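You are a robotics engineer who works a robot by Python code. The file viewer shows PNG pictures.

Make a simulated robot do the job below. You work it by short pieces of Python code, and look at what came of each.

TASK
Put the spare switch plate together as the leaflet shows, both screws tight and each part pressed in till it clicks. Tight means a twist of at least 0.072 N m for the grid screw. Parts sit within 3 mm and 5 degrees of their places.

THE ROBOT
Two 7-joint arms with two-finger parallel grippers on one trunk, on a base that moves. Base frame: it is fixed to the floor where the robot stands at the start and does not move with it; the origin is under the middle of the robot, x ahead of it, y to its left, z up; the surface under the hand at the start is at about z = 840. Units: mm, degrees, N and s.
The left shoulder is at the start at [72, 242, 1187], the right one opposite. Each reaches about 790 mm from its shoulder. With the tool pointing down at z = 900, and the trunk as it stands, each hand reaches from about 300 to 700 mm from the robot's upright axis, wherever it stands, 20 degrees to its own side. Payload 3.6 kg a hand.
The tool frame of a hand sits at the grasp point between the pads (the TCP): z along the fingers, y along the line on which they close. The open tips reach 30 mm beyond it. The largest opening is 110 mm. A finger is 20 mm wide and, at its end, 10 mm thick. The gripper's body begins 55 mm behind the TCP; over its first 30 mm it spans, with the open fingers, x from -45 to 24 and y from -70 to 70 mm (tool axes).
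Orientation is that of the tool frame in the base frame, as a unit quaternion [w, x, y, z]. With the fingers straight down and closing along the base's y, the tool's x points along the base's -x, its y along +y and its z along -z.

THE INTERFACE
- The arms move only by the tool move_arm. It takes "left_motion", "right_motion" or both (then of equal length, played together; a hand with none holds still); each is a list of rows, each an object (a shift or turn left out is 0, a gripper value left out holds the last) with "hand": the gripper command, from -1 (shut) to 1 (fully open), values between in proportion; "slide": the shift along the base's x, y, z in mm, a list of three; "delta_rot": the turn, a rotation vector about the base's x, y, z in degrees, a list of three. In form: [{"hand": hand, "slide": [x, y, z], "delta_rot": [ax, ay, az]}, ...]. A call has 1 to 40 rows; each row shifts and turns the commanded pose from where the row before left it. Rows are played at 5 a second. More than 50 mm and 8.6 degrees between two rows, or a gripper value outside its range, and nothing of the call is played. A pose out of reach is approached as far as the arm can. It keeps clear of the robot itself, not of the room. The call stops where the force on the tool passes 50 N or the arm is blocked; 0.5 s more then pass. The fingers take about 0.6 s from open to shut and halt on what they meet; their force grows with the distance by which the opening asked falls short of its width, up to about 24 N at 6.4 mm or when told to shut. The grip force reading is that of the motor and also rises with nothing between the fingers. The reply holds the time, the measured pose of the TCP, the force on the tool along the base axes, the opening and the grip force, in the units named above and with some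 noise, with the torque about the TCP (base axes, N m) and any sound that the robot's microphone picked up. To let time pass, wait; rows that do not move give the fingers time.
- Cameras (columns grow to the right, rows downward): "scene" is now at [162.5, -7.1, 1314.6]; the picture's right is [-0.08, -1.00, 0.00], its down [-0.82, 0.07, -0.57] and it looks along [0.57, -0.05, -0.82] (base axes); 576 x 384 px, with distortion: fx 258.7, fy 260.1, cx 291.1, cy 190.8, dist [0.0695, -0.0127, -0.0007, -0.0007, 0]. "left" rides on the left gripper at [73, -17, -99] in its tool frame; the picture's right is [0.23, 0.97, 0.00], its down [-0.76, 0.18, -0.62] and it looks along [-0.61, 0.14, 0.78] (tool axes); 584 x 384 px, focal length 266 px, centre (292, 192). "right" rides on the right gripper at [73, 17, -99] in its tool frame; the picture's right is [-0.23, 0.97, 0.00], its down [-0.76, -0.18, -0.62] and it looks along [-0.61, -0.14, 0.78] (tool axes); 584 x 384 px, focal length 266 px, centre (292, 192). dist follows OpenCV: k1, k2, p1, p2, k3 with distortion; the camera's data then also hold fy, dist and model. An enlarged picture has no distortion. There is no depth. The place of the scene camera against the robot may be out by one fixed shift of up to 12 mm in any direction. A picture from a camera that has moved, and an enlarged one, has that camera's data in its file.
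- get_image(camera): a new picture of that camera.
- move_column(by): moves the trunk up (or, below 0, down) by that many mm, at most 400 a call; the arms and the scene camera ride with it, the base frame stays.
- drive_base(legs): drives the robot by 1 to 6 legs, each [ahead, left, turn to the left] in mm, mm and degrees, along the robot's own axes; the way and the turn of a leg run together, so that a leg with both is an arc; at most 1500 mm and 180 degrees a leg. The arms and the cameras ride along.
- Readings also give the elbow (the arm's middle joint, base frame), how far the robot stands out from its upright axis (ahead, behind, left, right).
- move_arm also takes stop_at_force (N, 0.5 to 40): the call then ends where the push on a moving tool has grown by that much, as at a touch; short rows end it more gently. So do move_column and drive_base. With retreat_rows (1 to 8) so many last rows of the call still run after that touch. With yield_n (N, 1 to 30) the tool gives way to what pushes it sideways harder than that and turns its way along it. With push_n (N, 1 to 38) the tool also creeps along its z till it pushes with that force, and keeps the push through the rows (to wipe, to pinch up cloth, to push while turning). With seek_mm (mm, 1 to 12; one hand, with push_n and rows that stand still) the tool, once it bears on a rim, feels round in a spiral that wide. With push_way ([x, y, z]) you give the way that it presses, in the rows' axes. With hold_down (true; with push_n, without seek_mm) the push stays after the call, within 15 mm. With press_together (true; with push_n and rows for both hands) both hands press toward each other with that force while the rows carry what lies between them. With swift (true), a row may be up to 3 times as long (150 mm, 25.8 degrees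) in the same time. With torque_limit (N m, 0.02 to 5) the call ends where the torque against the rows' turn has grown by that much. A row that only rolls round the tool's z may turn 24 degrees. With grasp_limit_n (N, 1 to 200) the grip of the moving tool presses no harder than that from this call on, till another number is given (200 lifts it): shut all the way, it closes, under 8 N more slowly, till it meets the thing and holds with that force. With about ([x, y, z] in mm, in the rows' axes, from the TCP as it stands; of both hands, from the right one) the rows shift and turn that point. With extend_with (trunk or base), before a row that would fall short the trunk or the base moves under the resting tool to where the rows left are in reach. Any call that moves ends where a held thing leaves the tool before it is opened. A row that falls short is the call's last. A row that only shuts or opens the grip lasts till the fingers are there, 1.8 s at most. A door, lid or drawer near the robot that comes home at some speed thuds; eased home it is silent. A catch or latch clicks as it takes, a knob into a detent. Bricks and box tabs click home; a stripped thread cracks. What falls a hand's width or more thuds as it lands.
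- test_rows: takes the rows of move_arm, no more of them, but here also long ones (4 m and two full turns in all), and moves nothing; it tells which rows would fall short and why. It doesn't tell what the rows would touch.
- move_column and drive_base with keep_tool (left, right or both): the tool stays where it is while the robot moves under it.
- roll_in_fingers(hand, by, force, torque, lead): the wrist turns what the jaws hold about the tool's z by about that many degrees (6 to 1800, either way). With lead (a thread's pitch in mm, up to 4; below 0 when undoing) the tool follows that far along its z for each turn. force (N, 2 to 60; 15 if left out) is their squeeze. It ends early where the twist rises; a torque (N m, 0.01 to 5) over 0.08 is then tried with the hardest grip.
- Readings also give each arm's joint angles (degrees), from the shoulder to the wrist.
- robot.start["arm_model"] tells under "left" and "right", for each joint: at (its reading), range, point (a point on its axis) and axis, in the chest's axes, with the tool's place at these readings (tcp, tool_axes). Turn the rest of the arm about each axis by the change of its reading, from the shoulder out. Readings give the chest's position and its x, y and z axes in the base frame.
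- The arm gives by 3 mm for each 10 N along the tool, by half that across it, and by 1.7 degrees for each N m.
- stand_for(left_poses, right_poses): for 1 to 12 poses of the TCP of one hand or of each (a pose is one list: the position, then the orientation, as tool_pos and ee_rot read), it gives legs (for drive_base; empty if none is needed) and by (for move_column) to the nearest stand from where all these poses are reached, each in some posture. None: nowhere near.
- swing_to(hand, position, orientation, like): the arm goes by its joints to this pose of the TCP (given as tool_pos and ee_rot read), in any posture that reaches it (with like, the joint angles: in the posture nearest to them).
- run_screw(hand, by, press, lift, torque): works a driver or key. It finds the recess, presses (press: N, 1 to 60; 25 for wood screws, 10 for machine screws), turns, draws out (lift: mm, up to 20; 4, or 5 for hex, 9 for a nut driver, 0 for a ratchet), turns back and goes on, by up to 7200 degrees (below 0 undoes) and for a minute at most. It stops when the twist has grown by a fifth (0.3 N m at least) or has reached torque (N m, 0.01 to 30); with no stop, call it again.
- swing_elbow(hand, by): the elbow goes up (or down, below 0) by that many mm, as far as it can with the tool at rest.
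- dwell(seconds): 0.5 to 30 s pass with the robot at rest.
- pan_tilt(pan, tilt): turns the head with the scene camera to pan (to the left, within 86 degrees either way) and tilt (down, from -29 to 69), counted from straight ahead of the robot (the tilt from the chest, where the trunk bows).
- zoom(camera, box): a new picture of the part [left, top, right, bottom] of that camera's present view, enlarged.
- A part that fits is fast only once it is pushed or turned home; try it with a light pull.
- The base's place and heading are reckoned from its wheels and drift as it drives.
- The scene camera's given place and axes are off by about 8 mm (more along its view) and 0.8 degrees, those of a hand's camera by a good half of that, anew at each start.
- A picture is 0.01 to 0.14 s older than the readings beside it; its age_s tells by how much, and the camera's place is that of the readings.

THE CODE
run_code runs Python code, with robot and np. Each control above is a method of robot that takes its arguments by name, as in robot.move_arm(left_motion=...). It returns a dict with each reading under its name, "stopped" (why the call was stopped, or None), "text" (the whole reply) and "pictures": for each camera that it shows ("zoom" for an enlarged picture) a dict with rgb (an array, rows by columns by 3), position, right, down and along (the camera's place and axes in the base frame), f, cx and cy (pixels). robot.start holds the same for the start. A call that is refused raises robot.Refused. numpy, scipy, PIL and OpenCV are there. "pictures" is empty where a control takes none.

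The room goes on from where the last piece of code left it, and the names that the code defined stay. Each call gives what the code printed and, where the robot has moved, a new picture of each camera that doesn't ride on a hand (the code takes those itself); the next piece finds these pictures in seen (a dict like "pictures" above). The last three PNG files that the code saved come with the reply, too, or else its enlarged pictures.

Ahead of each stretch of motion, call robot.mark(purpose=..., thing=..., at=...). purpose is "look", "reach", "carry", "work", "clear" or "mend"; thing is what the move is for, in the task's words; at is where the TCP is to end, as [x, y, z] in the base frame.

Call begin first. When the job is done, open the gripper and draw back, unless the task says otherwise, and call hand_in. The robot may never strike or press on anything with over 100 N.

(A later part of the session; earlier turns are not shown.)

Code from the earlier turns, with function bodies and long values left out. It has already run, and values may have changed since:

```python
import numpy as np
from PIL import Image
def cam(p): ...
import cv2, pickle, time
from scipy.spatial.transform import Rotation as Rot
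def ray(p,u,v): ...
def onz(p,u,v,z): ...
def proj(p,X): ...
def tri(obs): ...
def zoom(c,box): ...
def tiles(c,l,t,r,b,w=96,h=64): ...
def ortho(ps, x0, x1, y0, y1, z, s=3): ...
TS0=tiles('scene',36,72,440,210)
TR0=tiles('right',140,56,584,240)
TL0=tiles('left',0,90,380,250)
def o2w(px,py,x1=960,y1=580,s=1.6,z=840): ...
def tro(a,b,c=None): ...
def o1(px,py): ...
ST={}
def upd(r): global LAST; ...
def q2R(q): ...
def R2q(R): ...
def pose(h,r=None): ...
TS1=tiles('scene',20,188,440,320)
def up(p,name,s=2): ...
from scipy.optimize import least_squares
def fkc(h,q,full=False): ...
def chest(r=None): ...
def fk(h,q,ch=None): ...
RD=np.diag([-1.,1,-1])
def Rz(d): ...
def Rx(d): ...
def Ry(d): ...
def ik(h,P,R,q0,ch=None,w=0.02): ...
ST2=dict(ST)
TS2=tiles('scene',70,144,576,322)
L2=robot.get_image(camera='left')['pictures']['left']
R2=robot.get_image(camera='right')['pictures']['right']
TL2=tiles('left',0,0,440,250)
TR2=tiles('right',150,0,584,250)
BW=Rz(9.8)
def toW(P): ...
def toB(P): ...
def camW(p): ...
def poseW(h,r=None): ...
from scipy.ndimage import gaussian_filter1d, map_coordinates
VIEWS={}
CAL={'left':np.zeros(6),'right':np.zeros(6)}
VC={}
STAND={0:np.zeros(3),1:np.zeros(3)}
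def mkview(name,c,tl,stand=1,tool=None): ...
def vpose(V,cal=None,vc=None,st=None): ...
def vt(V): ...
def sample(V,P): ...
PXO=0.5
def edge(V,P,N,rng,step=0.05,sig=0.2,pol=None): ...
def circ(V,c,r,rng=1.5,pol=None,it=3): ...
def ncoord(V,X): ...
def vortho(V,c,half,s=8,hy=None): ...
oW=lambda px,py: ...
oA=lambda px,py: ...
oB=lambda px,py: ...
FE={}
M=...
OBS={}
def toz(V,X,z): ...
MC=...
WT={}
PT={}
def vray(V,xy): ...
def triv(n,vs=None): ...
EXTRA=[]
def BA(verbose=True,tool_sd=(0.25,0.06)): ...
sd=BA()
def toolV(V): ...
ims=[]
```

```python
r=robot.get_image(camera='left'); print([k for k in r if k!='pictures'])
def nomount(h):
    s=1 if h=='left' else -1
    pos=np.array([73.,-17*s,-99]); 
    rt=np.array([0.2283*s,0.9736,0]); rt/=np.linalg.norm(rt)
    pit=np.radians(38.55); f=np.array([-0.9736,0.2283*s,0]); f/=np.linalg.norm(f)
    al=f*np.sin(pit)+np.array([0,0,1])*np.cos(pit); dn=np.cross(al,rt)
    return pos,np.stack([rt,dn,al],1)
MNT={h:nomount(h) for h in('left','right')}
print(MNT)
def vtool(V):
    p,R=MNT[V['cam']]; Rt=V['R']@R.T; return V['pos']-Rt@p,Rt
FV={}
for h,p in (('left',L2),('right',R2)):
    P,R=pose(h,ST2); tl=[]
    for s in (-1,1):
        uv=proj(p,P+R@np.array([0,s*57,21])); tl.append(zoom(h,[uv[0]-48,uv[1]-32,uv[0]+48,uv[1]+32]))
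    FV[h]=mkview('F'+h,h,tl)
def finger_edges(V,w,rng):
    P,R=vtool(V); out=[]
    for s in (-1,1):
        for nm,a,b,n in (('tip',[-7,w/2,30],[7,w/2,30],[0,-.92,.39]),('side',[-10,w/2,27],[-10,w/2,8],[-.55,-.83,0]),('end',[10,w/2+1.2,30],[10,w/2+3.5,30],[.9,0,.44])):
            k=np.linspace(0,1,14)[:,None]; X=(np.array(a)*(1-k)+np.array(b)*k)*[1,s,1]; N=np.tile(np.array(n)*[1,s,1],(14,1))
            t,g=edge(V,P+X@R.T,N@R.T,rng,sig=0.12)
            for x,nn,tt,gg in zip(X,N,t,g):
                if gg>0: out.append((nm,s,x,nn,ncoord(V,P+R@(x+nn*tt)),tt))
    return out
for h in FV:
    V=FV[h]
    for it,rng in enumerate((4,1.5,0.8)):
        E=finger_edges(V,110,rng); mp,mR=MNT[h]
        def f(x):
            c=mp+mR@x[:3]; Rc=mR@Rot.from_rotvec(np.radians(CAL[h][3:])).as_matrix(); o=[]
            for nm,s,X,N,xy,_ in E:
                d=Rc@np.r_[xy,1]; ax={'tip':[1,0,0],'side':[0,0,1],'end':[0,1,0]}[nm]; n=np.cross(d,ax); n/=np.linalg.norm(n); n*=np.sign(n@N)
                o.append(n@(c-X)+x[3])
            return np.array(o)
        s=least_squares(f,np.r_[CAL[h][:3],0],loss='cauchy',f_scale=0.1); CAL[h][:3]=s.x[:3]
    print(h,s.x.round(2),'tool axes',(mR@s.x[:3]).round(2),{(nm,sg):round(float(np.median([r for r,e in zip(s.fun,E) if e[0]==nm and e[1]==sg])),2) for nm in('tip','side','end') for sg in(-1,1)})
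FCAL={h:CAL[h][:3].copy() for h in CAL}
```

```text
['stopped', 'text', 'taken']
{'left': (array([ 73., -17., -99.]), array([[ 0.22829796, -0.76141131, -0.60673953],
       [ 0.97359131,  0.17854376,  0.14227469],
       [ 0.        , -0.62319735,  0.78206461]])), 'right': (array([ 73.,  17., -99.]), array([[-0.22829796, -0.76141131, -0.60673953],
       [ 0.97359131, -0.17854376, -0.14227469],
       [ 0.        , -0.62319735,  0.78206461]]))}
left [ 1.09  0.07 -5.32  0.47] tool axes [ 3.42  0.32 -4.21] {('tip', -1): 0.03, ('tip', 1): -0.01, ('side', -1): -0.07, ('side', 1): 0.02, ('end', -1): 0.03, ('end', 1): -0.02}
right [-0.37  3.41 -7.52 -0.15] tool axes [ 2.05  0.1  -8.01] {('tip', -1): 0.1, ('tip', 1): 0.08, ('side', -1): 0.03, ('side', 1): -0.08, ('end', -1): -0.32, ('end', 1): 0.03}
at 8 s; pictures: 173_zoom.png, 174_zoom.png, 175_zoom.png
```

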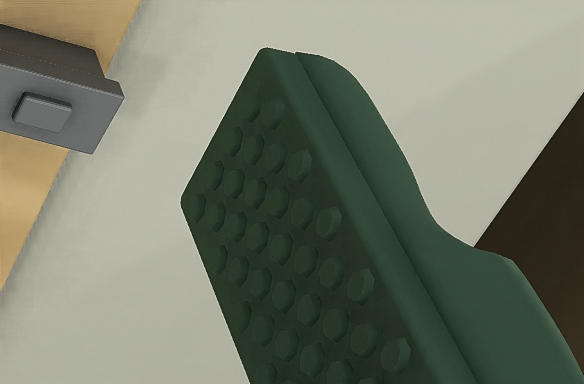

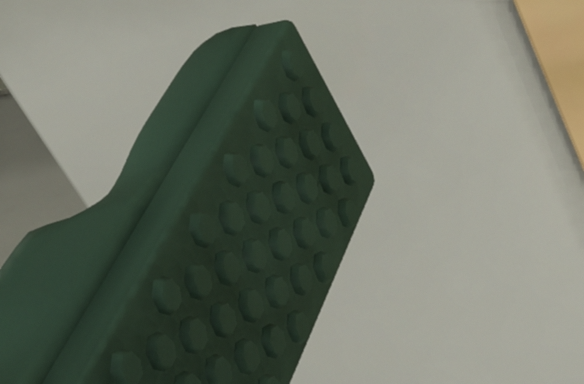

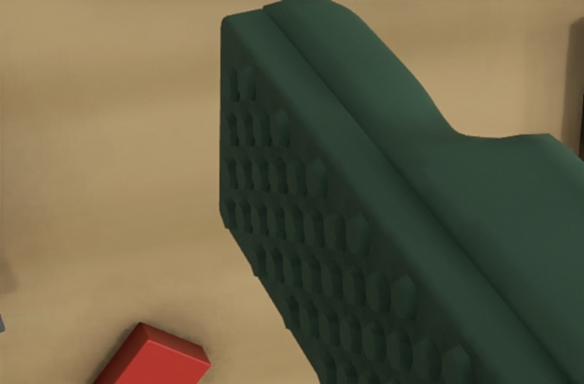

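```python
FPR=[lambda P,c: (MNT['left'][1]@c['left'][:3]-np.array([3.4,.3,-4.2]))/np.array([.7,.3,1.2]), lambda P,c: (MNT['right'][1]@c['right'][:3]-np.array([1.2,.1,-5.5]))/np.array([1.5,.3,2.])]
EXTRA[1:]=FPR
EXTRA.append(lambda P,c: np.array([np.linalg.norm(P['g2']-P['g5'])-np.linalg.norm(P['bL']-P['bR'])])/0.1)
sd=BA()
for n in ['g2','g5','g4','g6','r2','b2','n2','k1','bL','bR','cTL','s1','s2']: print(n,PT[n].round(1),sd[n].round(1))
def rect_edges(x,sides=(0,1,2,3),n=12,marg=0.12):
    cx,cy,z,yaw,L,Wd=x; u=Rz(yaw)[:,0]; v=Rz(yaw)[:,1]; c=np.array([cx,cy,z]); out=[]
    for s in sides:
        nn,t,d,e=[(u,v,L/2,Wd/2),(v,u,Wd/2,L/2),(-u,v,L/2,Wd/2),(-v,u,Wd/2,L/2)][s]
        k=np.linspace(-1+2*marg,1-2*marg,n)[:,None]; out.append((s,c+nn*d+t*e*k,np.tile(nn,(n,1))))
    return out
def fitrect(vns,x,free=(0,1,2,3,4,5),rngs=(2.5,1.2,0.6),skip={},sig=0.2,gmin=3,verbose=True,n=12):
    x=np.array(x,float); free=list(free)
    for rng in rngs:
        O=[];Dd=[];Sd=[];Vn=[]
        for vn in vns:
            V=VIEWS[vn]; pos,_=vpose(V)
            for s,P,N in rect_edges(x,[s for s in range(4) if s not in skip.get(vn,())],n):
                t,g=edge(V,P,N,rng,sig=sig); k=g>gmin
                for p in (P+N*t[:,None])[k]: O.append(pos);Dd.append(p-pos);Sd.append(s);Vn.append(vn)
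        O=np.array(O);Dd=np.array(Dd);Sd=np.array(Sd);Vn=np.array(Vn)
        def f(y):
            q=x.copy(); q[free]=y; P=O+Dd*((q[2]-O[:,2])/Dd[:,2])[:,None]; L=(P-q[:3])@Rz(q[3])
            return np.choose(Sd,[L[:,0]-q[4]/2,L[:,1]-q[5]/2,-L[:,0]-q[4]/2,-L[:,1]-q[5]/2])
        s=least_squares(f,x[free],loss='cauchy',f_scale=rng/5); x[free]=s.x
    if verbose: print(x.round(2),' '.join(f"{vn}["+','.join(f"{np.median(s.fun[(Vn==vn)&(Sd==k)]):.1f}" if ((Vn==vn)&(Sd==k)).any() else '-' for k in range(4))+']' for vn in vns))
    return x
def showrect(vn,x,half=None,s=6,extra=()):
    V=VIEWS[vn]; half=half or max(x[4],x[5])/2+14; im=vortho(V,x[:3],half,s).copy()
    for xx in (x,)+tuple(extra):
        C=np.array([[1,1],[1,-1],[-1,-1],[-1,1]])*np.array(xx[4:6])/2; C=np.c_[C,np.zeros(4)]@Rz(xx[3]).T+np.array(xx[:3])
        C=np.array([toz(V,c,x[2]) for c in C]); pts=np.c_[(x[1]+half-C[:,1])*s-.5,(x[0]+half-C[:,0])*s-.5]
        for i in range(4):
            a,b=pts[i],pts[(i+1)%4]
            for k0,k1 in((0,.12),(.44,.56),(.88,1)): cv2.line(im,tuple(np.int32((a+(b-a)*k0)*16)),tuple(np.int32((a+(b-a)*k1)*16)),(255,0,255),1,cv2.LINE_AA,4)
    return im
def sheet(ims,name,cols=4,size=380):
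    ims=[cv2.resize(i,(size,size*i.shape[0]//i.shape[1]),interpolation=cv2.INTER_AREA if i.shape[1]>size else cv2.INTER_CUBIC) for i in ims]
    H=max(i.shape[0] for i in ims); ims=[np.pad(i,((0,H-i.shape[0]),(0,0),(0,0))) for i in ims]
    while len(ims)%cols: ims.append(np.zeros_like(ims[0]))
    Image.fromarray(np.vstack([np.hstack(ims[i:i+cols]) for i in range(0,len(ims),cols)])).save(name)
def s2pt(px,py,z):
    V=VIEWS['S2']; d=V['R'].T@(oW(px,py)-V['pos']); o,dd=vray(V,d[:2]/d[2]); return o+dd*(z-o[2])/dd[2]
ZB=PT['cTL'][2]
def init(c4,z):
    P=np.array([s2pt(*c,z) for c in c4]); u=(P[0]+P[1]-P[2]-P[3])/2; v=(P[0]+P[3]-P[1]-P[2])/2
    return np.r_[P.mean(0),np.degrees(np.arctan2(u[1],u[0])),np.linalg.norm(u),np.linalg.norm(v)]
zt=PT['r2'][2]-.4; zm=PT['k1'][2]-.3
INI=dict(red=([(84,77),(82,100),(137,104),(139,82)],zt),green=([(972,304),(968,327),(1021,337),(1026,313)],zt),blue=([(400,551),(420,565),(386,608),(366,593)],zt),
 swA=([(59,226),(57,266),(137,270),(140,230)],zm),swB=([(251,542),(260,580),(340,562),(331,524)],zm),swC=([(1042,499),(1080,495),(1090,575),(1051,579)],zm),swD=([(1180,162),(1218,151),(1241,228),(1203,240)],zm),
 sock=([(797,291),(762,362),(833,396),(867,324)],zm),black=([(496,329),(528,307),(575,371),(543,394)],zm),orange=([(1461,586),(1501,581),(1511,659),(1471,665)],zm),
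 w1=([(1107,347),(1127,377),(1068,417),(1048,386)],ZB+10),w2=([(1193,343),(1229,350),(1214,421),(1178,414)],ZB+10),w3=([(1261,605),(1299,604),(1302,679),(1265,681)],ZB+10),rr=([(1109,71),(1138,91),(1096,151),(1066,131)],ZB+10))
PART={}
VW=dict(red='S2 L2 S0',green='S2 L2 R2 R0',blue='S2 L2 L0',swA='S2 L2 S0',swB='S2 L2 L0',swC='S2 R0 L0',swD='S2 R2 R0',sock='S2 L2 R2',black='S2 L2 S0',orange='S2 R0 S0',w1='S2 R2 R0',w2='S2 R2 R0',w3='S2 R0 S0',rr='S2 R2 L2')
for n,(c,z) in INI.items():
    print(n,end=' '); PART[n]=fitrect(VW[n].split(),init(c,z))
sheet([showrect(VW[n].split()[k],PART[n]) for n in list(INI)[:8] for k in(0,1)],'a.png')
sheet([showrect(VW[n].split()[k],PART[n]) for n in list(INI)[8:] for k in(0,1)],'b.png')
```

```text
left [ 1.02 -0.17 -4.85 -0.34 -0.1   0.03] [0.32 0.77 0.84 0.09 0.12 0.12]
right [-0.07  1.8  -3.52 -0.02  0.03 -0.14] [0.36 1.02 0.99 0.08 0.11 0.12]
stand [-2.53 -1.29  0.07]
L0 [-0.02 -0.13  0.12  0.03  0.01  0.04] rms 0.03 []
L2 [ 0.01  0.12 -0.13 -0.04 -0.01 -0.04] rms 0.07 []
R0 [ 0.02  0.02 -0.01 -0.01  0.01 -0.02] rms 0.14 []
R2 [-0.01 -0.02  0.01  0.01 -0.01  0.01] rms 0.05 []
S0 [-10.3   -1.05  12.47   0.17  -0.15   0.29] rms 0.13 []
S2 [-10.67  -0.76  11.82   0.15  -0.1    0.33] rms 0.18 []
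g2 [246.5 278.9 852.9] [1.1 1.1 1.3]
g5 [ 36.  280.7 853. ] [1.  0.7 1.3]
g4 [ 36.3 308.7 853. ] [1.  0.8 1.3]
g6 [ 35.8 252.6 852.9] [1.  0.7 1.3]
r2 [247.9 393.1 869.5] [1.3 1.3 1.3]
b2 [-36.  229.7 869.6] [0.9 0.6 1.3]
n2 [ 111.4 -119.7  869.5] [1.1 0.6 1.3]
k1 [ 97.5  -3.6 879.3] [1.  0.6 1.3]
bL [ -5.3 107.  894. ] [0.8 0.5 1.2]
bR [  -7.  -103.5  894. ] [1.  0.5 1.2]
cTL [287.2 419.7 847.6] [2.3 2.  2.4]
s1 [  32.1 -249.1  873.2] [1.3 0.7 1.6]
s2 [  31.8 -299.8  873. ] [1.4 0.8 1.7]
red [247.92 393.22 868.78  84.53  31.71  15.75] S2[-0.1,0.1,0.1,-0.0] L2[-0.0,-0.1,-0.1,-0.0] S0[0.1,0.0,-0.0,0.2]
green [ 111.49 -119.72  868.5    78.69   31.85   15.68] S2[0.1,0.0,0.1,-0.0] L2[0.0,0.0,0.0,0.0] R2[-0.0,-0.2,-0.3,0.0] R0[-0.0,0.0,-0.3,0.0]
blue [-36.02 229.71 868.77 -38.6   31.94  15.65] S2[-0.0,-0.0,0.0,-0.0] L2[0.1,0.1,0.0,0.3] L0[-0.1,-0.0,-0.3,-0.1]
swA [152.36 394.53 876.    86.57  44.76  22.19] S2[-0.1,0.1,0.2,-0.1] L2[-0.0,-0.2,-0.1,0.0] S0[0.1,-0.0,0.0,0.2]
swB [-21.85 281.57 875.79 102.69  46.72  22.03] S2[-0.0,0.3,-0.4,-0.1] L2[0.0,-0.0,0.1,0.0] L0[0.0,-0.1,0.0,0.0]
swC [ -16.16 -156.08  876.23    8.17   44.68   22.02] S2[0.0,0.0,-0.0,0.0] R0[0.0,-0.1,0.0,-0.1] L0[-0.1,0.0,0.1,0.0]
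swD [ 178.22 -239.34  875.55   17.51   44.75   22.24] S2[-0.1,-0.0,0.0,-0.0] R2[0.0,0.6,-0.1,-0.1] R0[0.0,-0.0,0.1,-0.0]
sock [ 92.54 -13.76 878.76  64.65  44.76  45.47] S2[0.0,-0.0,-0.0,-0.0] L2[-0.0,-0.2,-0.0,0.0] R2[-0.0,0.1,0.0,0.1]
black [ 89.69 143.65 879.1   36.61  44.83  22.19] S2[-0.2,0.0,-0.1,0.0] L2[0.0,-0.2,0.0,-0.1] S0[0.1,0.0,0.1,0.0]
orange [ -66.56 -391.03  878.47    7.99   44.72   22.24] S2[-0.0,0.2,0.2,0.1] R0[0.0,-0.0,-0.1,-0.0] S0[-0.0,-0.0,0.0,-0.1]
w1 [  82.55 -175.87  858.54  -55.64   42.86   21.38] S2[-0.0,-0.1,-0.0,-0.0] R2[0.2,0.0,0.0,-0.0] R0[-0.0,0.0,0.1,0.1]
w2 [  82.08 -244.24  858.4   -14.03   42.83   21.47] S2[-0.1,-0.1,-0.0,0.0] R2[0.0,0.0,-0.0,-0.0] R0[0.0,0.1,0.1,0.0]
w3 [ -70.99 -289.71  858.6     2.52   42.8    21.42] S2[-0.0,-0.0,-0.0,0.0] R0[0.1,-0.0,-0.0,0.0] S0[-0.0,0.0,0.0,-0.1]
rr [ 242.73 -185.61  858.55  -36.13   42.73   21.17] S2[0.1,0.1,-0.1,-0.2] R2[-0.2,-0.1,0.0,0.1] L2[0.1,0.2,0.0,-0.0]
at 8 s; pictures: a.png, b.png
```

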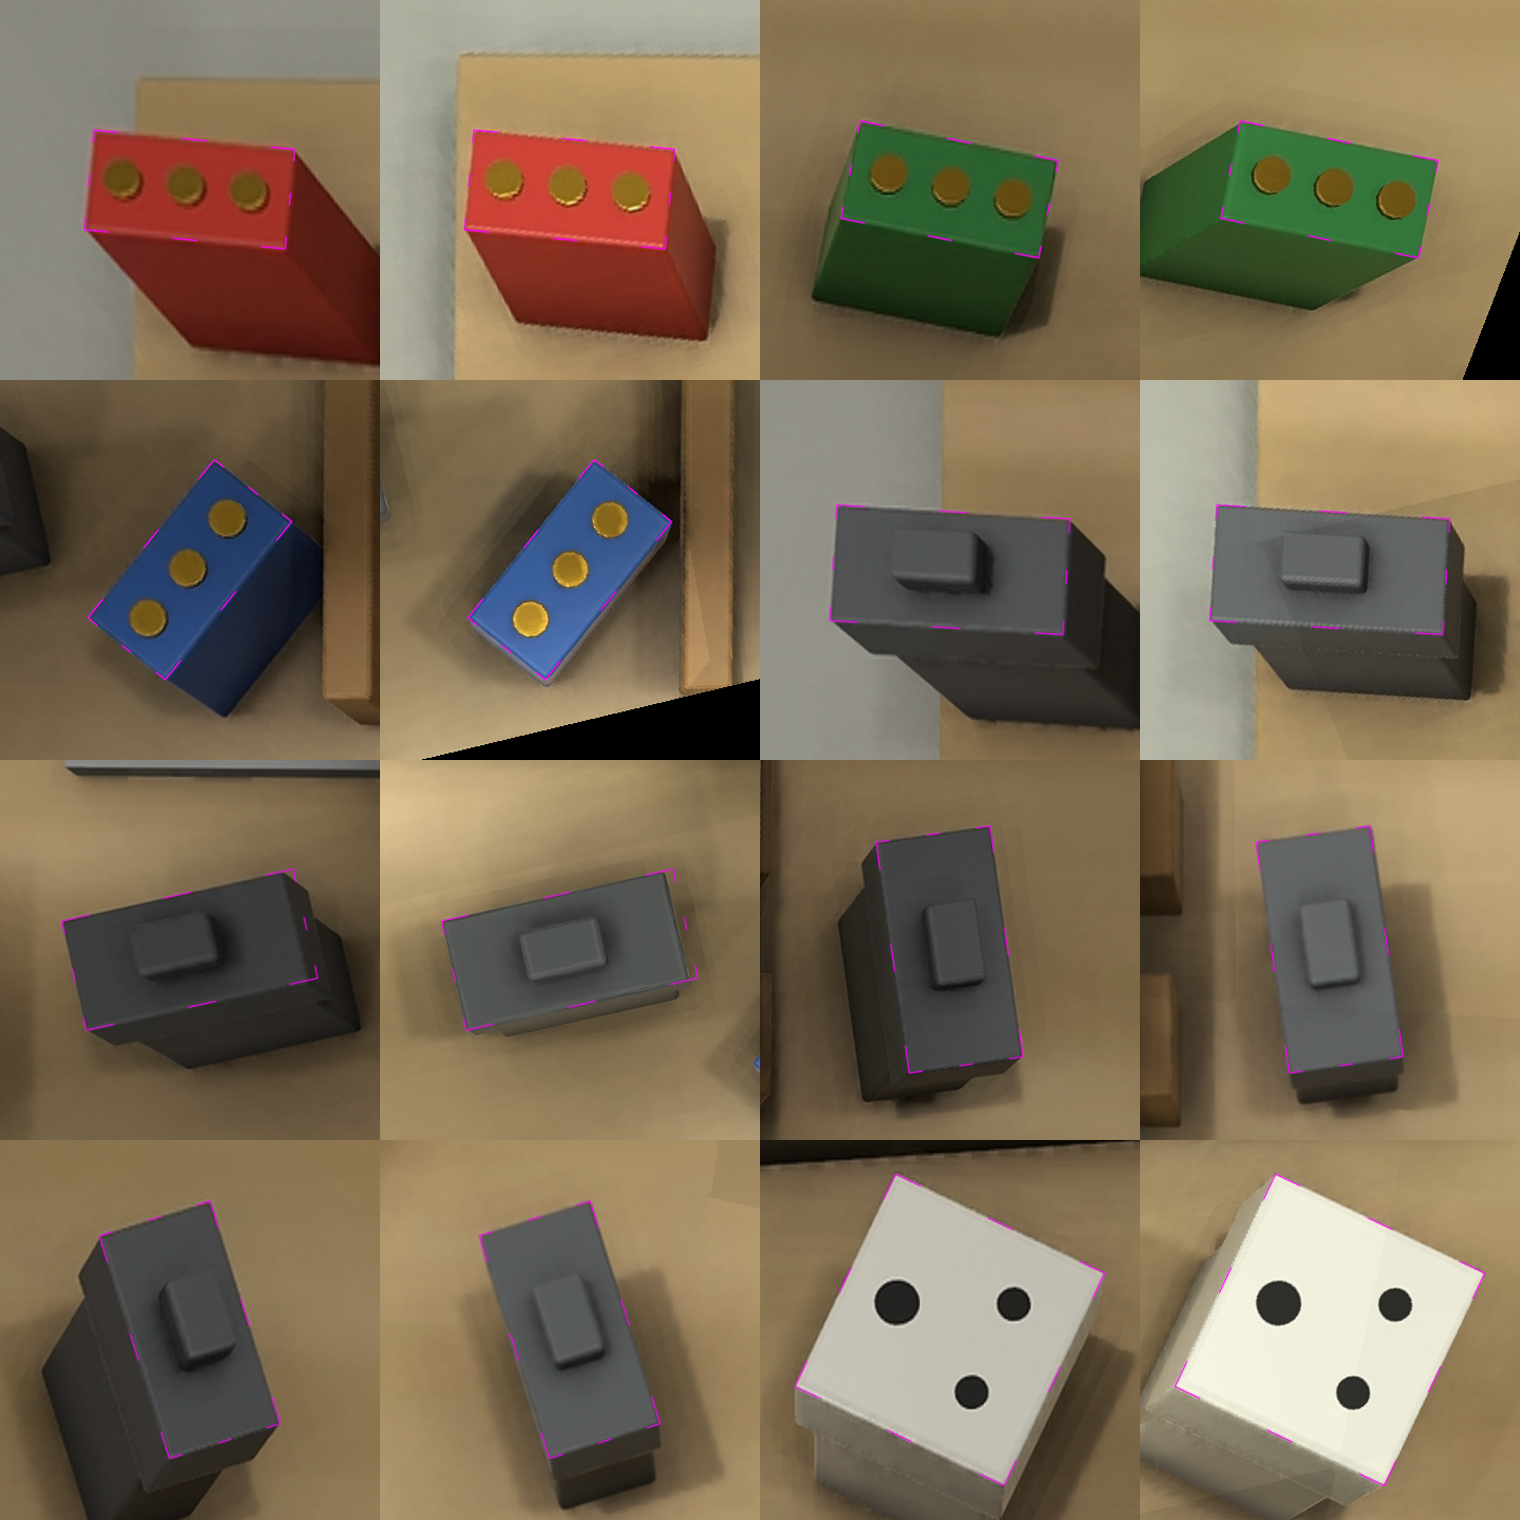

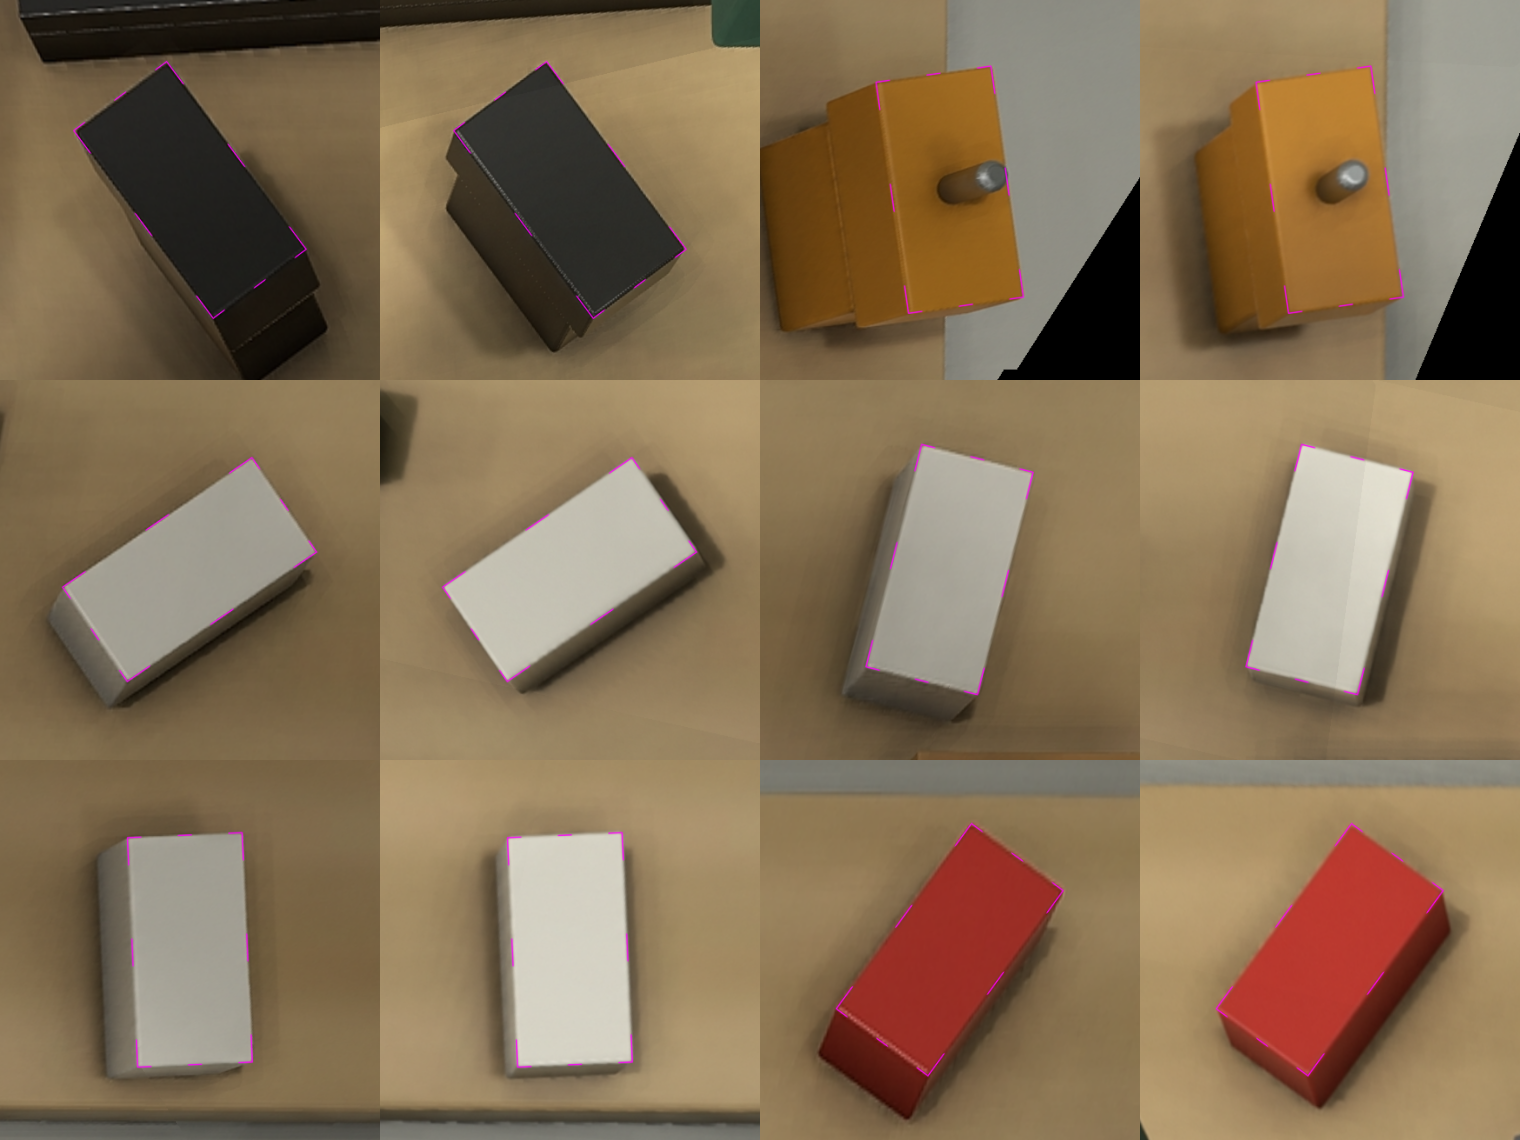

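```python
ZB=848.8
PART['swB']=fitrect(['S2','L2','L0'],[-22.07,282.55,875.8,102.7,44.7,22.1],free=(0,1,3),rngs=(0.7,0.5))
for n,c,z,vs in [('pR',[(657,514),(657,561),(720,561),(720,514)],851,'S2 L2 R0'),('pG',[(754,514),(754,561),(818,561),(818,514)],851,'S2 L2'),('pB',[(851,514),(851,561),(915,561),(915,514)],851,'S2 R0'),
   ('rim',[(574,432),(574,581),(1001,581),(1001,433)],894,'S2 R0 S0'),('grid',[(254,101),(391,101),(388,488),(251,488)],853,'S2 L2 S0'),
   ('cover',[(465,124),(477,292),(910,260),(899,92)],860,'S2 L2 R2 S0'),('cwin',[(525,164),(531,243),(850,219),(844,140)],860,'S2 L2 R2 S0'),
   ('rail',[(428,514),(441,514),(441,615),(428,615)],868,'S2 L2 L0'),('rail2',[(430,198),(444,198),(443,385),(430,385)],868,'S2 L2 S0'),('rail3',[(192,198),(205,198),(205,385),(191,385)],868,'S2 L2 S0'),
   ('block',[(1193,440),(1193,481),(1332,481),(1332,440)],862,'S2 R2 R0')]:
    print(n,end=' '); PART[n]=fitrect(vs.split(),init(c,z),rngs=(2,1,0.6))
sheet([showrect(v,PART[n]) for n in('pR','pG','pB','rail') for v in('S2','L2','R0')],'a.png',cols=6,size=260)
Image.fromarray(np.vstack([vortho(VIEWS[v],[-6,2,853],50,5,130) for v in('S2','R0')])).save('b.png')
sheet([showrect(v,PART[n],s=2) for n in('grid','cover','block') for v in('S2','L2' if n!='block' else 'R2')],'c.png',cols=3,size=500)
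```

```text
[-22.08 282.56 875.8  102.76  44.7   22.1 ] S2[-0.0,0.0,-0.1,-0.1] L2[0.0,-0.0,-0.2,-0.0] L0[0.0,-0.1,-0.0,-0.1]
pR [ -5.68  59.9  853.25  89.54  38.    27.95] S2[0.1,0.0,0.0,-0.0] L2[0.0,0.1,0.0,0.0] R0[-0.0,-0.1,-0.1,-0.1]
pG [ -6.14   1.77 853.24  89.58  38.06  28.03] S2[-0.0,-0.0,-0.0,0.0] L2[-0.0,-,0.0,0.0]
pB [ -6.61 -56.36 853.3   89.56  37.99  27.92] S2[0.0,0.1,0.0,0.0] R0[-0.0,-0.1,-0.0,0.0]
rim [ -5.99   1.92 893.37  89.57 232.14  81.66] S2[0.0,-0.0,0.3,0.0] R0[0.0,-0.0,-0.0,0.0] S0[-0.0,0.1,-0.0,0.0]
grid [ 1.4118e+02  2.7978e+02  8.5300e+02 -4.7000e-01  2.3228e+02  8.1940e+01] S2[-0.0,-0.0,0.1,0.0] L2[-0.0,-0.0,-0.0,-0.0] S0[0.1,0.1,-0.0,-0.0]
cover [193.7   58.95 861.7   93.85 255.37  98.96] S2[-0.0,-0.0,-0.0,-0.0] L2[0.1,-0.0,-0.0,-0.1] R2[-,0.2,-0.2,-0.5] S0[0.0,0.0,0.1,0.1]
cwin [193.53  58.94 861.85  93.85 188.25  46.56] S2[-0.2,-0.0,-0.2,0.1] L2[-0.0,-0.0,-0.0,0.1] R2[-,0.3,0.3,-0.3] S0[0.3,-0.1,0.0,-0.0]
rail [-2.4690e+01  2.0736e+02  8.6304e+02 -3.0000e-01  5.9580e+01  7.5400e+00] S2[0.0,0.0,-0.0,0.1] L2[-0.4,0.0,-,-0.0] L0[-0.0,0.0,0.2,-0.1]
rail2 [ 1.3564e+02  2.0608e+02  8.6282e+02 -3.6000e-01  1.0966e+02  7.5700e+00] S2[-0.1,-0.1,-0.2,0.0] L2[0.1,0.1,0.1,0.0] S0[0.0,0.0,0.4,-0.1]
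rail3 [ 1.3668e+02  3.4631e+02  8.6284e+02 -3.0000e-01  1.0985e+02  7.3800e+00] S2[-0.0,-0.1,-0.0,0.1] L2[0.0,0.0,-0.2,-0.0] S0[0.2,0.0,0.1,-0.2]
block [  32.02 -274.31  865.44   89.6    80.     23.88] S2[-0.0,0.1,0.2,-0.0] R2[-0.1,-0.2,0.0,-0.1] R0[0.0,0.0,-0.1,0.2]
at 8 s; pictures: a.png, b.png, c.png
```

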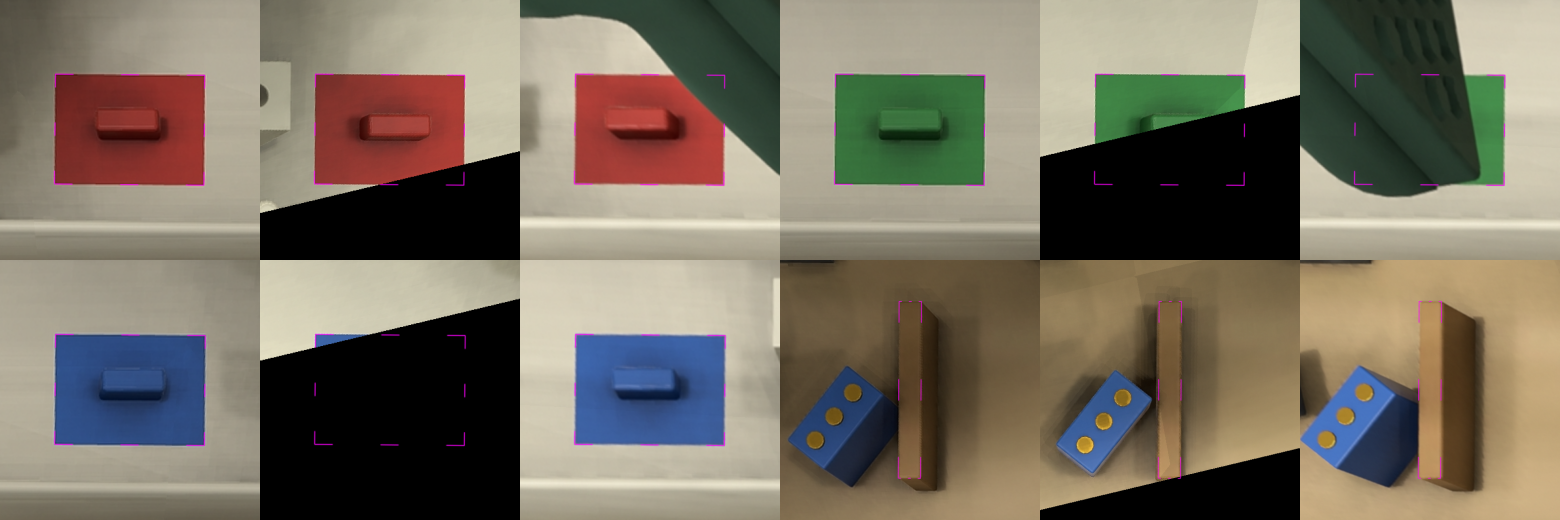

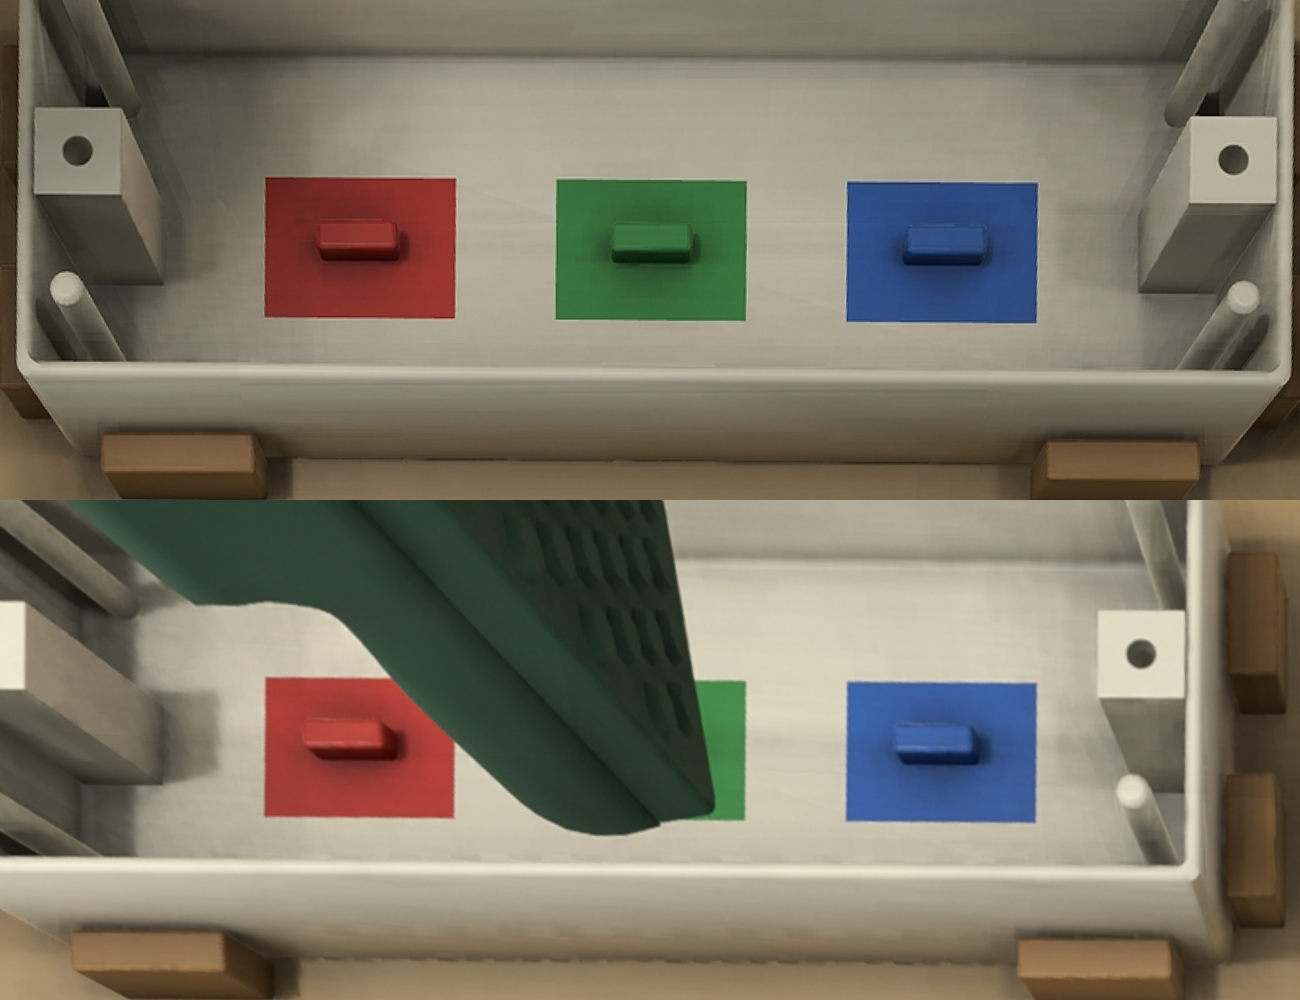

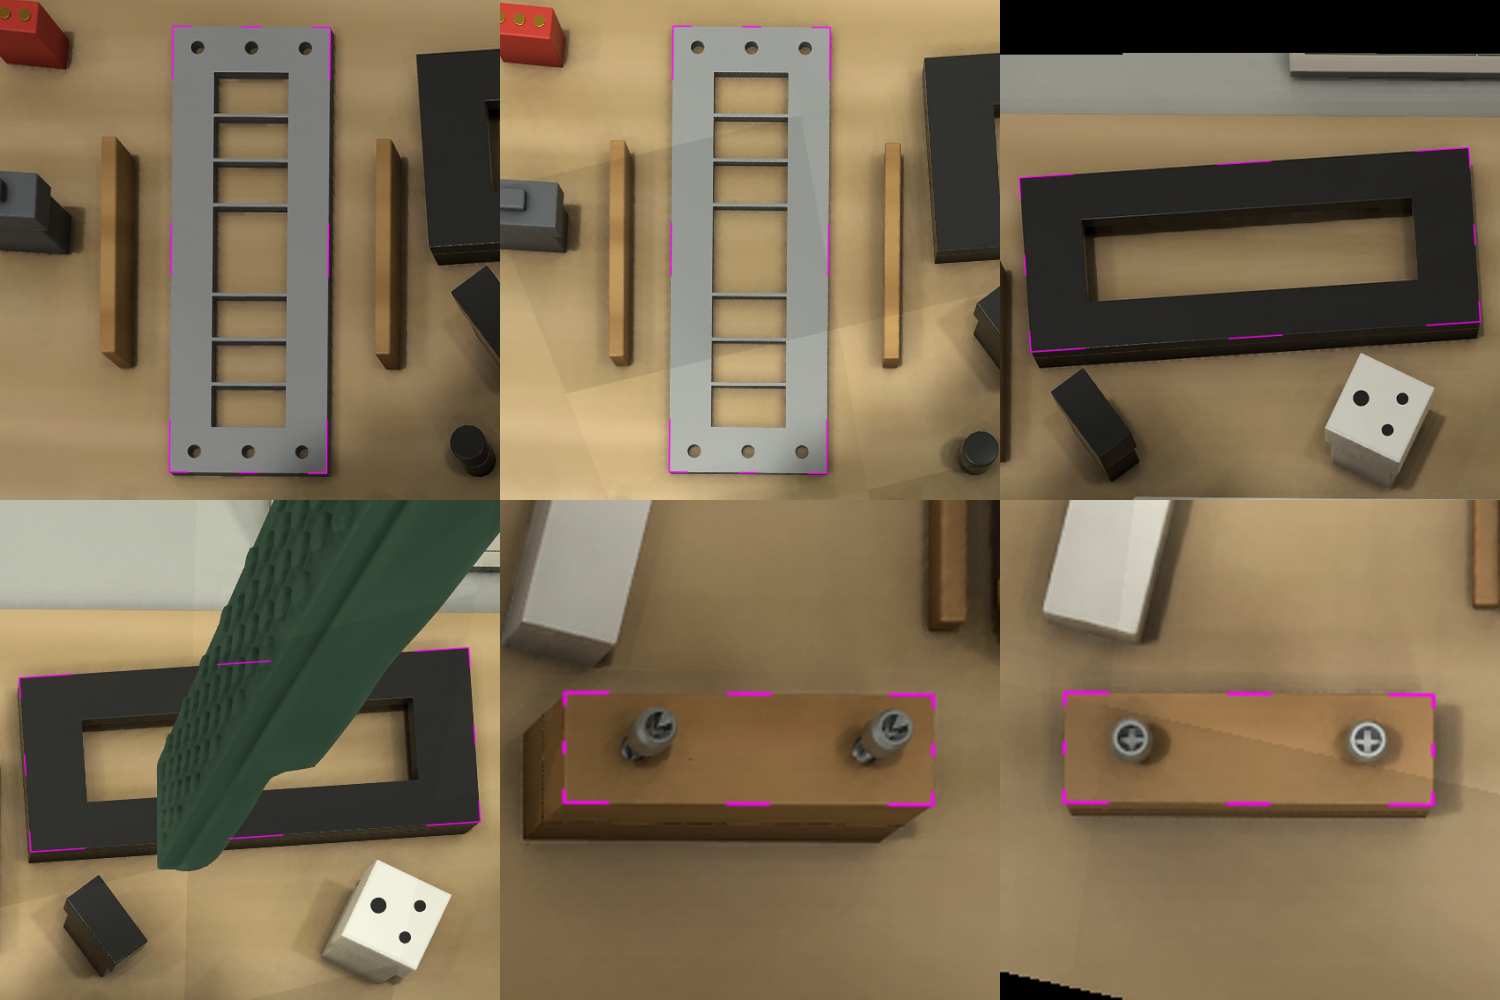

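```python
def toolplane(V,x=10,s=5):
    P,R=vtool(V); ys=np.arange(-100,100,1/s); zs=np.arange(-60,45,1/s); Z,Y=np.meshgrid(zs,ys,indexing='ij')
    im=np.nan_to_num(sample(V,P+np.stack([np.full_like(Z,x),Y,Z],-1)@R.T)).astype(np.uint8).copy()
    for y in range(-100,100,10): cv2.line(im,((y+100)*s,0),((y+100)*s,im.shape[0]),(255,255,0) if y==0 else (200,80,80),1)
    for z in range(-60,45,10): cv2.line(im,(0,(z+60)*s),(im.shape[1],(z+60)*s),(255,255,0) if z==0 else (200,80,80),1)
    return im
mkview('Lfull','left',[zoom('left',[0,60,292,252]),zoom('left',[292,60,584,252]),L2])
Image.fromarray(toolplane(VIEWS['Lfull'])).save('a.png')

YAW={'left':0.5,'right':0.5}
def RT(yaw,tilt=None): return Rz(yaw)@(np.eye(3) if tilt is None else tilt)@RD
def hv(w): return float(np.clip(w/55-1,-1,1))
HAND={'left':1.,'right':1.}
def cur(h):
    P,R=poseW(h); return P,R
def curyaw(h):
    _,R=cur(h); y=np.degrees(np.arctan2(-R[0,1],R[1,1])); return y+360*np.round((YAW[h]-y)/360)
def plan(h,wps,v=42,w=8.0,sig=0.7,start=None):
    """wps: dict(p=,yaw= or R=,w=opening,v=mm per row). Returns the dense path, one unit = one row."""
    P,R=start or cur(h); yaw=curyaw(h); hd=HAND[h]
    Ps=[P];Qs=[Rot.from_matrix(R).as_quat()];Hs=[hd];Ts=[0.]
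    for wp in wps:
        P1=np.array(wp.get('p',P),float); h1=hv(wp['w']) if 'w' in wp else hd
        if 'R' in wp: rv=Rot.from_matrix(wp['R']@R.T).as_rotvec(); Rf=lambda k,R=R,rv=rv:Rot.from_rotvec(rv*k).as_matrix()@R; ang=np.degrees(np.linalg.norm(rv)); y1=wp.get('yaw',yaw)
        else:
            y1=wp.get('yaw',yaw); T0=Rz(-yaw)@R@RD.T; T1=wp.get('tilt',np.eye(3)) if 'yaw' in wp else T0; rv=Rot.from_matrix(T1@T0.T).as_rotvec()
            Rf=lambda k,yaw=yaw,y1=y1,rv=rv,T0=T0:Rz(yaw+(y1-yaw)*k)@Rot.from_rotvec(rv*k).as_matrix()@T0@RD; ang=np.hypot(y1-yaw,np.degrees(np.linalg.norm(rv)))
        T=max(np.linalg.norm(P1-P)/wp.get('v',v),ang/w,wp.get('t',0),1e-3); n=max(2,int(T*10))
        for k in np.arange(1,n+1)/n:
            q=Rot.from_matrix(Rf(k)).as_quat(); q*=1 if q@Qs[-1]>0 else -1
            Ps.append(P+(P1-P)*k);Qs.append(q);Hs.append(hd+(h1-hd)*k);Ts.append(Ts[-1]+T/n)
        P=P1;R=Rf(1.);yaw=y1;hd=h1
    A=np.c_[Ps,Qs,Hs]; pad=2*sig; t=np.arange(-pad,Ts[-1]+pad+0.05,0.05)
    A=np.stack([np.interp(t,Ts,A[:,i]) for i in range(8)],1); A0,A1=A[0].copy(),A[-1].copy()
    A=gaussian_filter1d(A,sig/0.05,axis=0,mode='nearest',truncate=2.0); A[0]=A0;A[-1]=A1
    return dict(A=A,T=t[-1]-t[0]-0.8*sig,yaw=yaw,hand=hd)
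def torows(pl,N,lead=0,n=None):
    A=pl['A']; n=n or N; k=np.clip((np.arange(N+1)-lead)/n,0,1)*(len(A)-1)
    B_=np.stack([np.interp(k,np.arange(len(A)),A[:,i]) for i in range(8)],1); rows=[]
    for a,b in zip(B_[:-1],B_[1:]):
        rv=np.degrees((Rot.from_quat(b[3:7])*Rot.from_quat(a[3:7]).inv()).as_rotvec())
        rows.append({'slide':(BW.T@(b[:3]-a[:3])).round(3).tolist(),'delta_rot':(BW.T@rv).round(4).tolist(),'hand':round(float(b[7]),4)})
    return rows
def nrows(pl): return int(np.ceil((len(pl['A'])-1)*0.05))
def brief(r,hs=('left','right')):
    s=f"t={r['time_s']} stopped={r['stopped']}"
    for h in hs:
        P,R=poseW(h,r); tl=np.degrees(R[:2,2])
        s+=f"\n {h} P={P.round(1)} yaw={curyaw(h):.1f} lean={tl.round(1)} w={r[h+'_width']} grip={r[h+'_finger_force']} F={(BW@np.array(r[h+'_wrist_force'])).round(1)} T={(BW@np.array(r[h+'_wrist_torque'])).round(2)} q={np.round(r[h+'_joint angles']).astype(int).tolist()}"
    known=('time_s','left_','right_','trunk travel','robot x','stands out','chest ','head pan')
    ex=[l for l in r['text'].split('\n') if not l.startswith(known) or 'mean' in l]
    print(s+(('\n  '+' | '.join(ex)) if ex else ''))
def go(left=None,right=None,test=False,lead={},settle=0,sig=0.7,**kw):
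    pls={h:plan(h,w,sig=sig) for h,w in(('left',left),('right',right)) if w}
    ns={h:nrows(p) for h,p in pls.items()}; N=max(ns[h]+lead.get(h,0) for h in pls)+settle
    rows={h+'_motion':torows(p,N,lead.get(h,0),ns[h]) for h,p in pls.items()}
    if test: print(N,ns,robot.test_rows(**{k:v[:40] for k,v in rows.items()})['text']); return
    for i in range(0,N,40):
        r=upd(robot.move_arm(**{k:v[i:i+40] for k,v in rows.items()},**kw))
        if r['stopped']: break
    for h,p in pls.items(): YAW[h]=p['yaw']; HAND[h]=p['hand']
    brief(r,pls); return r
def mark(purpose,thing,p): robot.mark(purpose=purpose,thing=thing,at=toB(p).round(1).tolist())
print(cur('left')[0],cur('right')[0])
go(left=[dict(p=[247.9,393.2,975],yaw=-95.5,w=34),dict(p=[247.9,393.2,925],v=25)],test=True)
```

```text
[  -6.69242559  249.00514393 1173.        ] [  28.15751322 -288.81093222 1129.8       ]
17 {'left': 17} every row is in reach
at 8 s; pictures: scene, a.png
```

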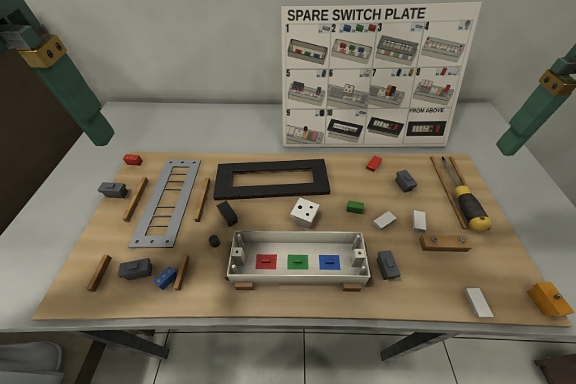

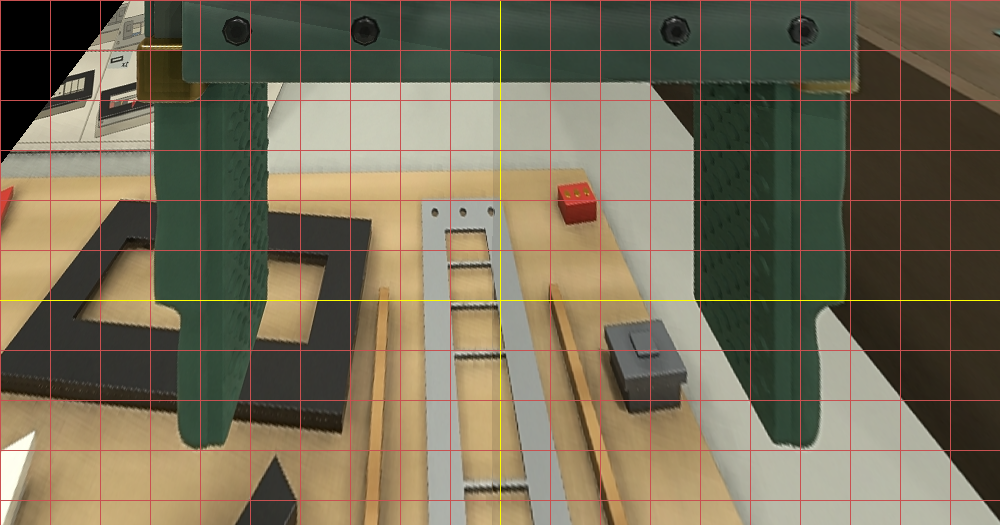

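```python
def snap(name,h,pts,half=(48,32)):
    """sharp zooms of hand (or scene) camera around world points"""
    full=robot.get_image(camera=h)['pictures'][h]; tl=[full]; boxes=[]; W=576 if h=='scene' else 584
    V=mkview(name,h,tl)
    if h=='scene': VC[name]=VC['S2'].copy()
    p=vt(V)[0]
    for X in pts:
        u,v=proj(p,X)
        if not(0<u<W and 0<v<384): continue
        if any(b[0]+6<u<b[2]-6 and b[1]+6<v<b[3]-6 for b in boxes): continue
        u=np.clip(u,half[0],W-half[0]); v=np.clip(v,half[1],384-half[1]); b=[u-half[0],v-half[1],u+half[0],v+half[1]]; boxes.append(b); tl.append(zoom(h,b))
    V=mkview(name,h,tl); V['st']=dict(ST); V['full']=full
    return V
def rectpts(x,n=3):
    return [np.array(x[:3])]+[p for s,P,N in rect_edges(x,n=n,marg=0) for p in P]
def tooldiff(V):
    P,R=vtool(V); p,r=poseW(V['cam'],V['st']); return (P-p).round(2),np.degrees(Rot.from_matrix(R@r.T).as_rotvec()).round(2)
mark('reach','red terminal',[247.9,393.2,885])
go(left=[dict(p=[247.9,393.2,975],yaw=-95.5,w=34),dict(p=[247.9,393.2,925],v=25)])
```

```text
t=11.5 stopped=None
 left P=[247.1 392.4 926.6] yaw=-95.6 lean=[-0.3  0.2] w=34.2 grip=0.0 F=[ 0.2  0.3 -0.6] T=[0.02 0.06 0.02] q=[79, 34, -57, 45, 101, -115, -52]
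  left joints allow a turn about the tool's z of: [120.0, -220.0]
at 11 s; pictures: scene
```

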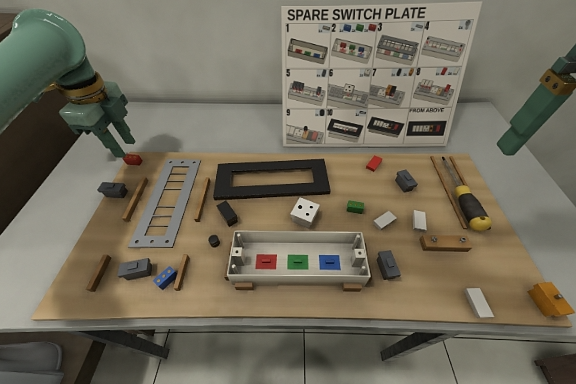

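```python
V=snap('L3','left',rectpts(PART['red'])+[PT[k] for k in('g1','g2','g3','g4','g5','g6')])
print(V['st']['left_tool_pos'],vtool(V)[0].round(2),tooldiff(V))
up(V['full'],'a.png')
x=fitrect(['L3'],PART['red'],free=(0,1,2,3))
for n in('r1','r2','r3','g1','g2','g3'):
    c=circ(V,PT[n],3 if n[0]=='r' else 3.4,rng=2.5)
    if c: print(n,(c[0]-PT[n]).round(2),np.round(c[1:],2))
sheet([showrect('L3',PART['red']),vortho(V,PT['g2'],45)],'b.png',cols=2,size=500)
```

```text
[895.2, 423.2, 926.6] [248.51 393.26 924.4 ] (array([ 1.4 ,  0.86, -2.2 ]), array([-0.02, -0.11, -0.1 ]))
[247.57 392.78 869.36  84.54  31.71  15.75] L3[-0.1,0.1,-0.0,0.1]
r1 [-0.52 -0.81  0.  ] [2.79 0.04 0.05]
r2 [-0.33 -0.6   0.  ] [2.79 0.03 0.06]
r3 [-0.43 -0.75  0.  ] [2.79 0.04 0.06]
g1 [-0.21 -1.09  0.  ] [3.5  0.   0.05]
g2 [-0.21 -1.27  0.  ] [3.49 0.01 0.1 ]
g3 [ 0.19 -0.21  0.  ] [3.23 0.49 0.7 ]
at 11 s; pictures: a.png, b.png
```

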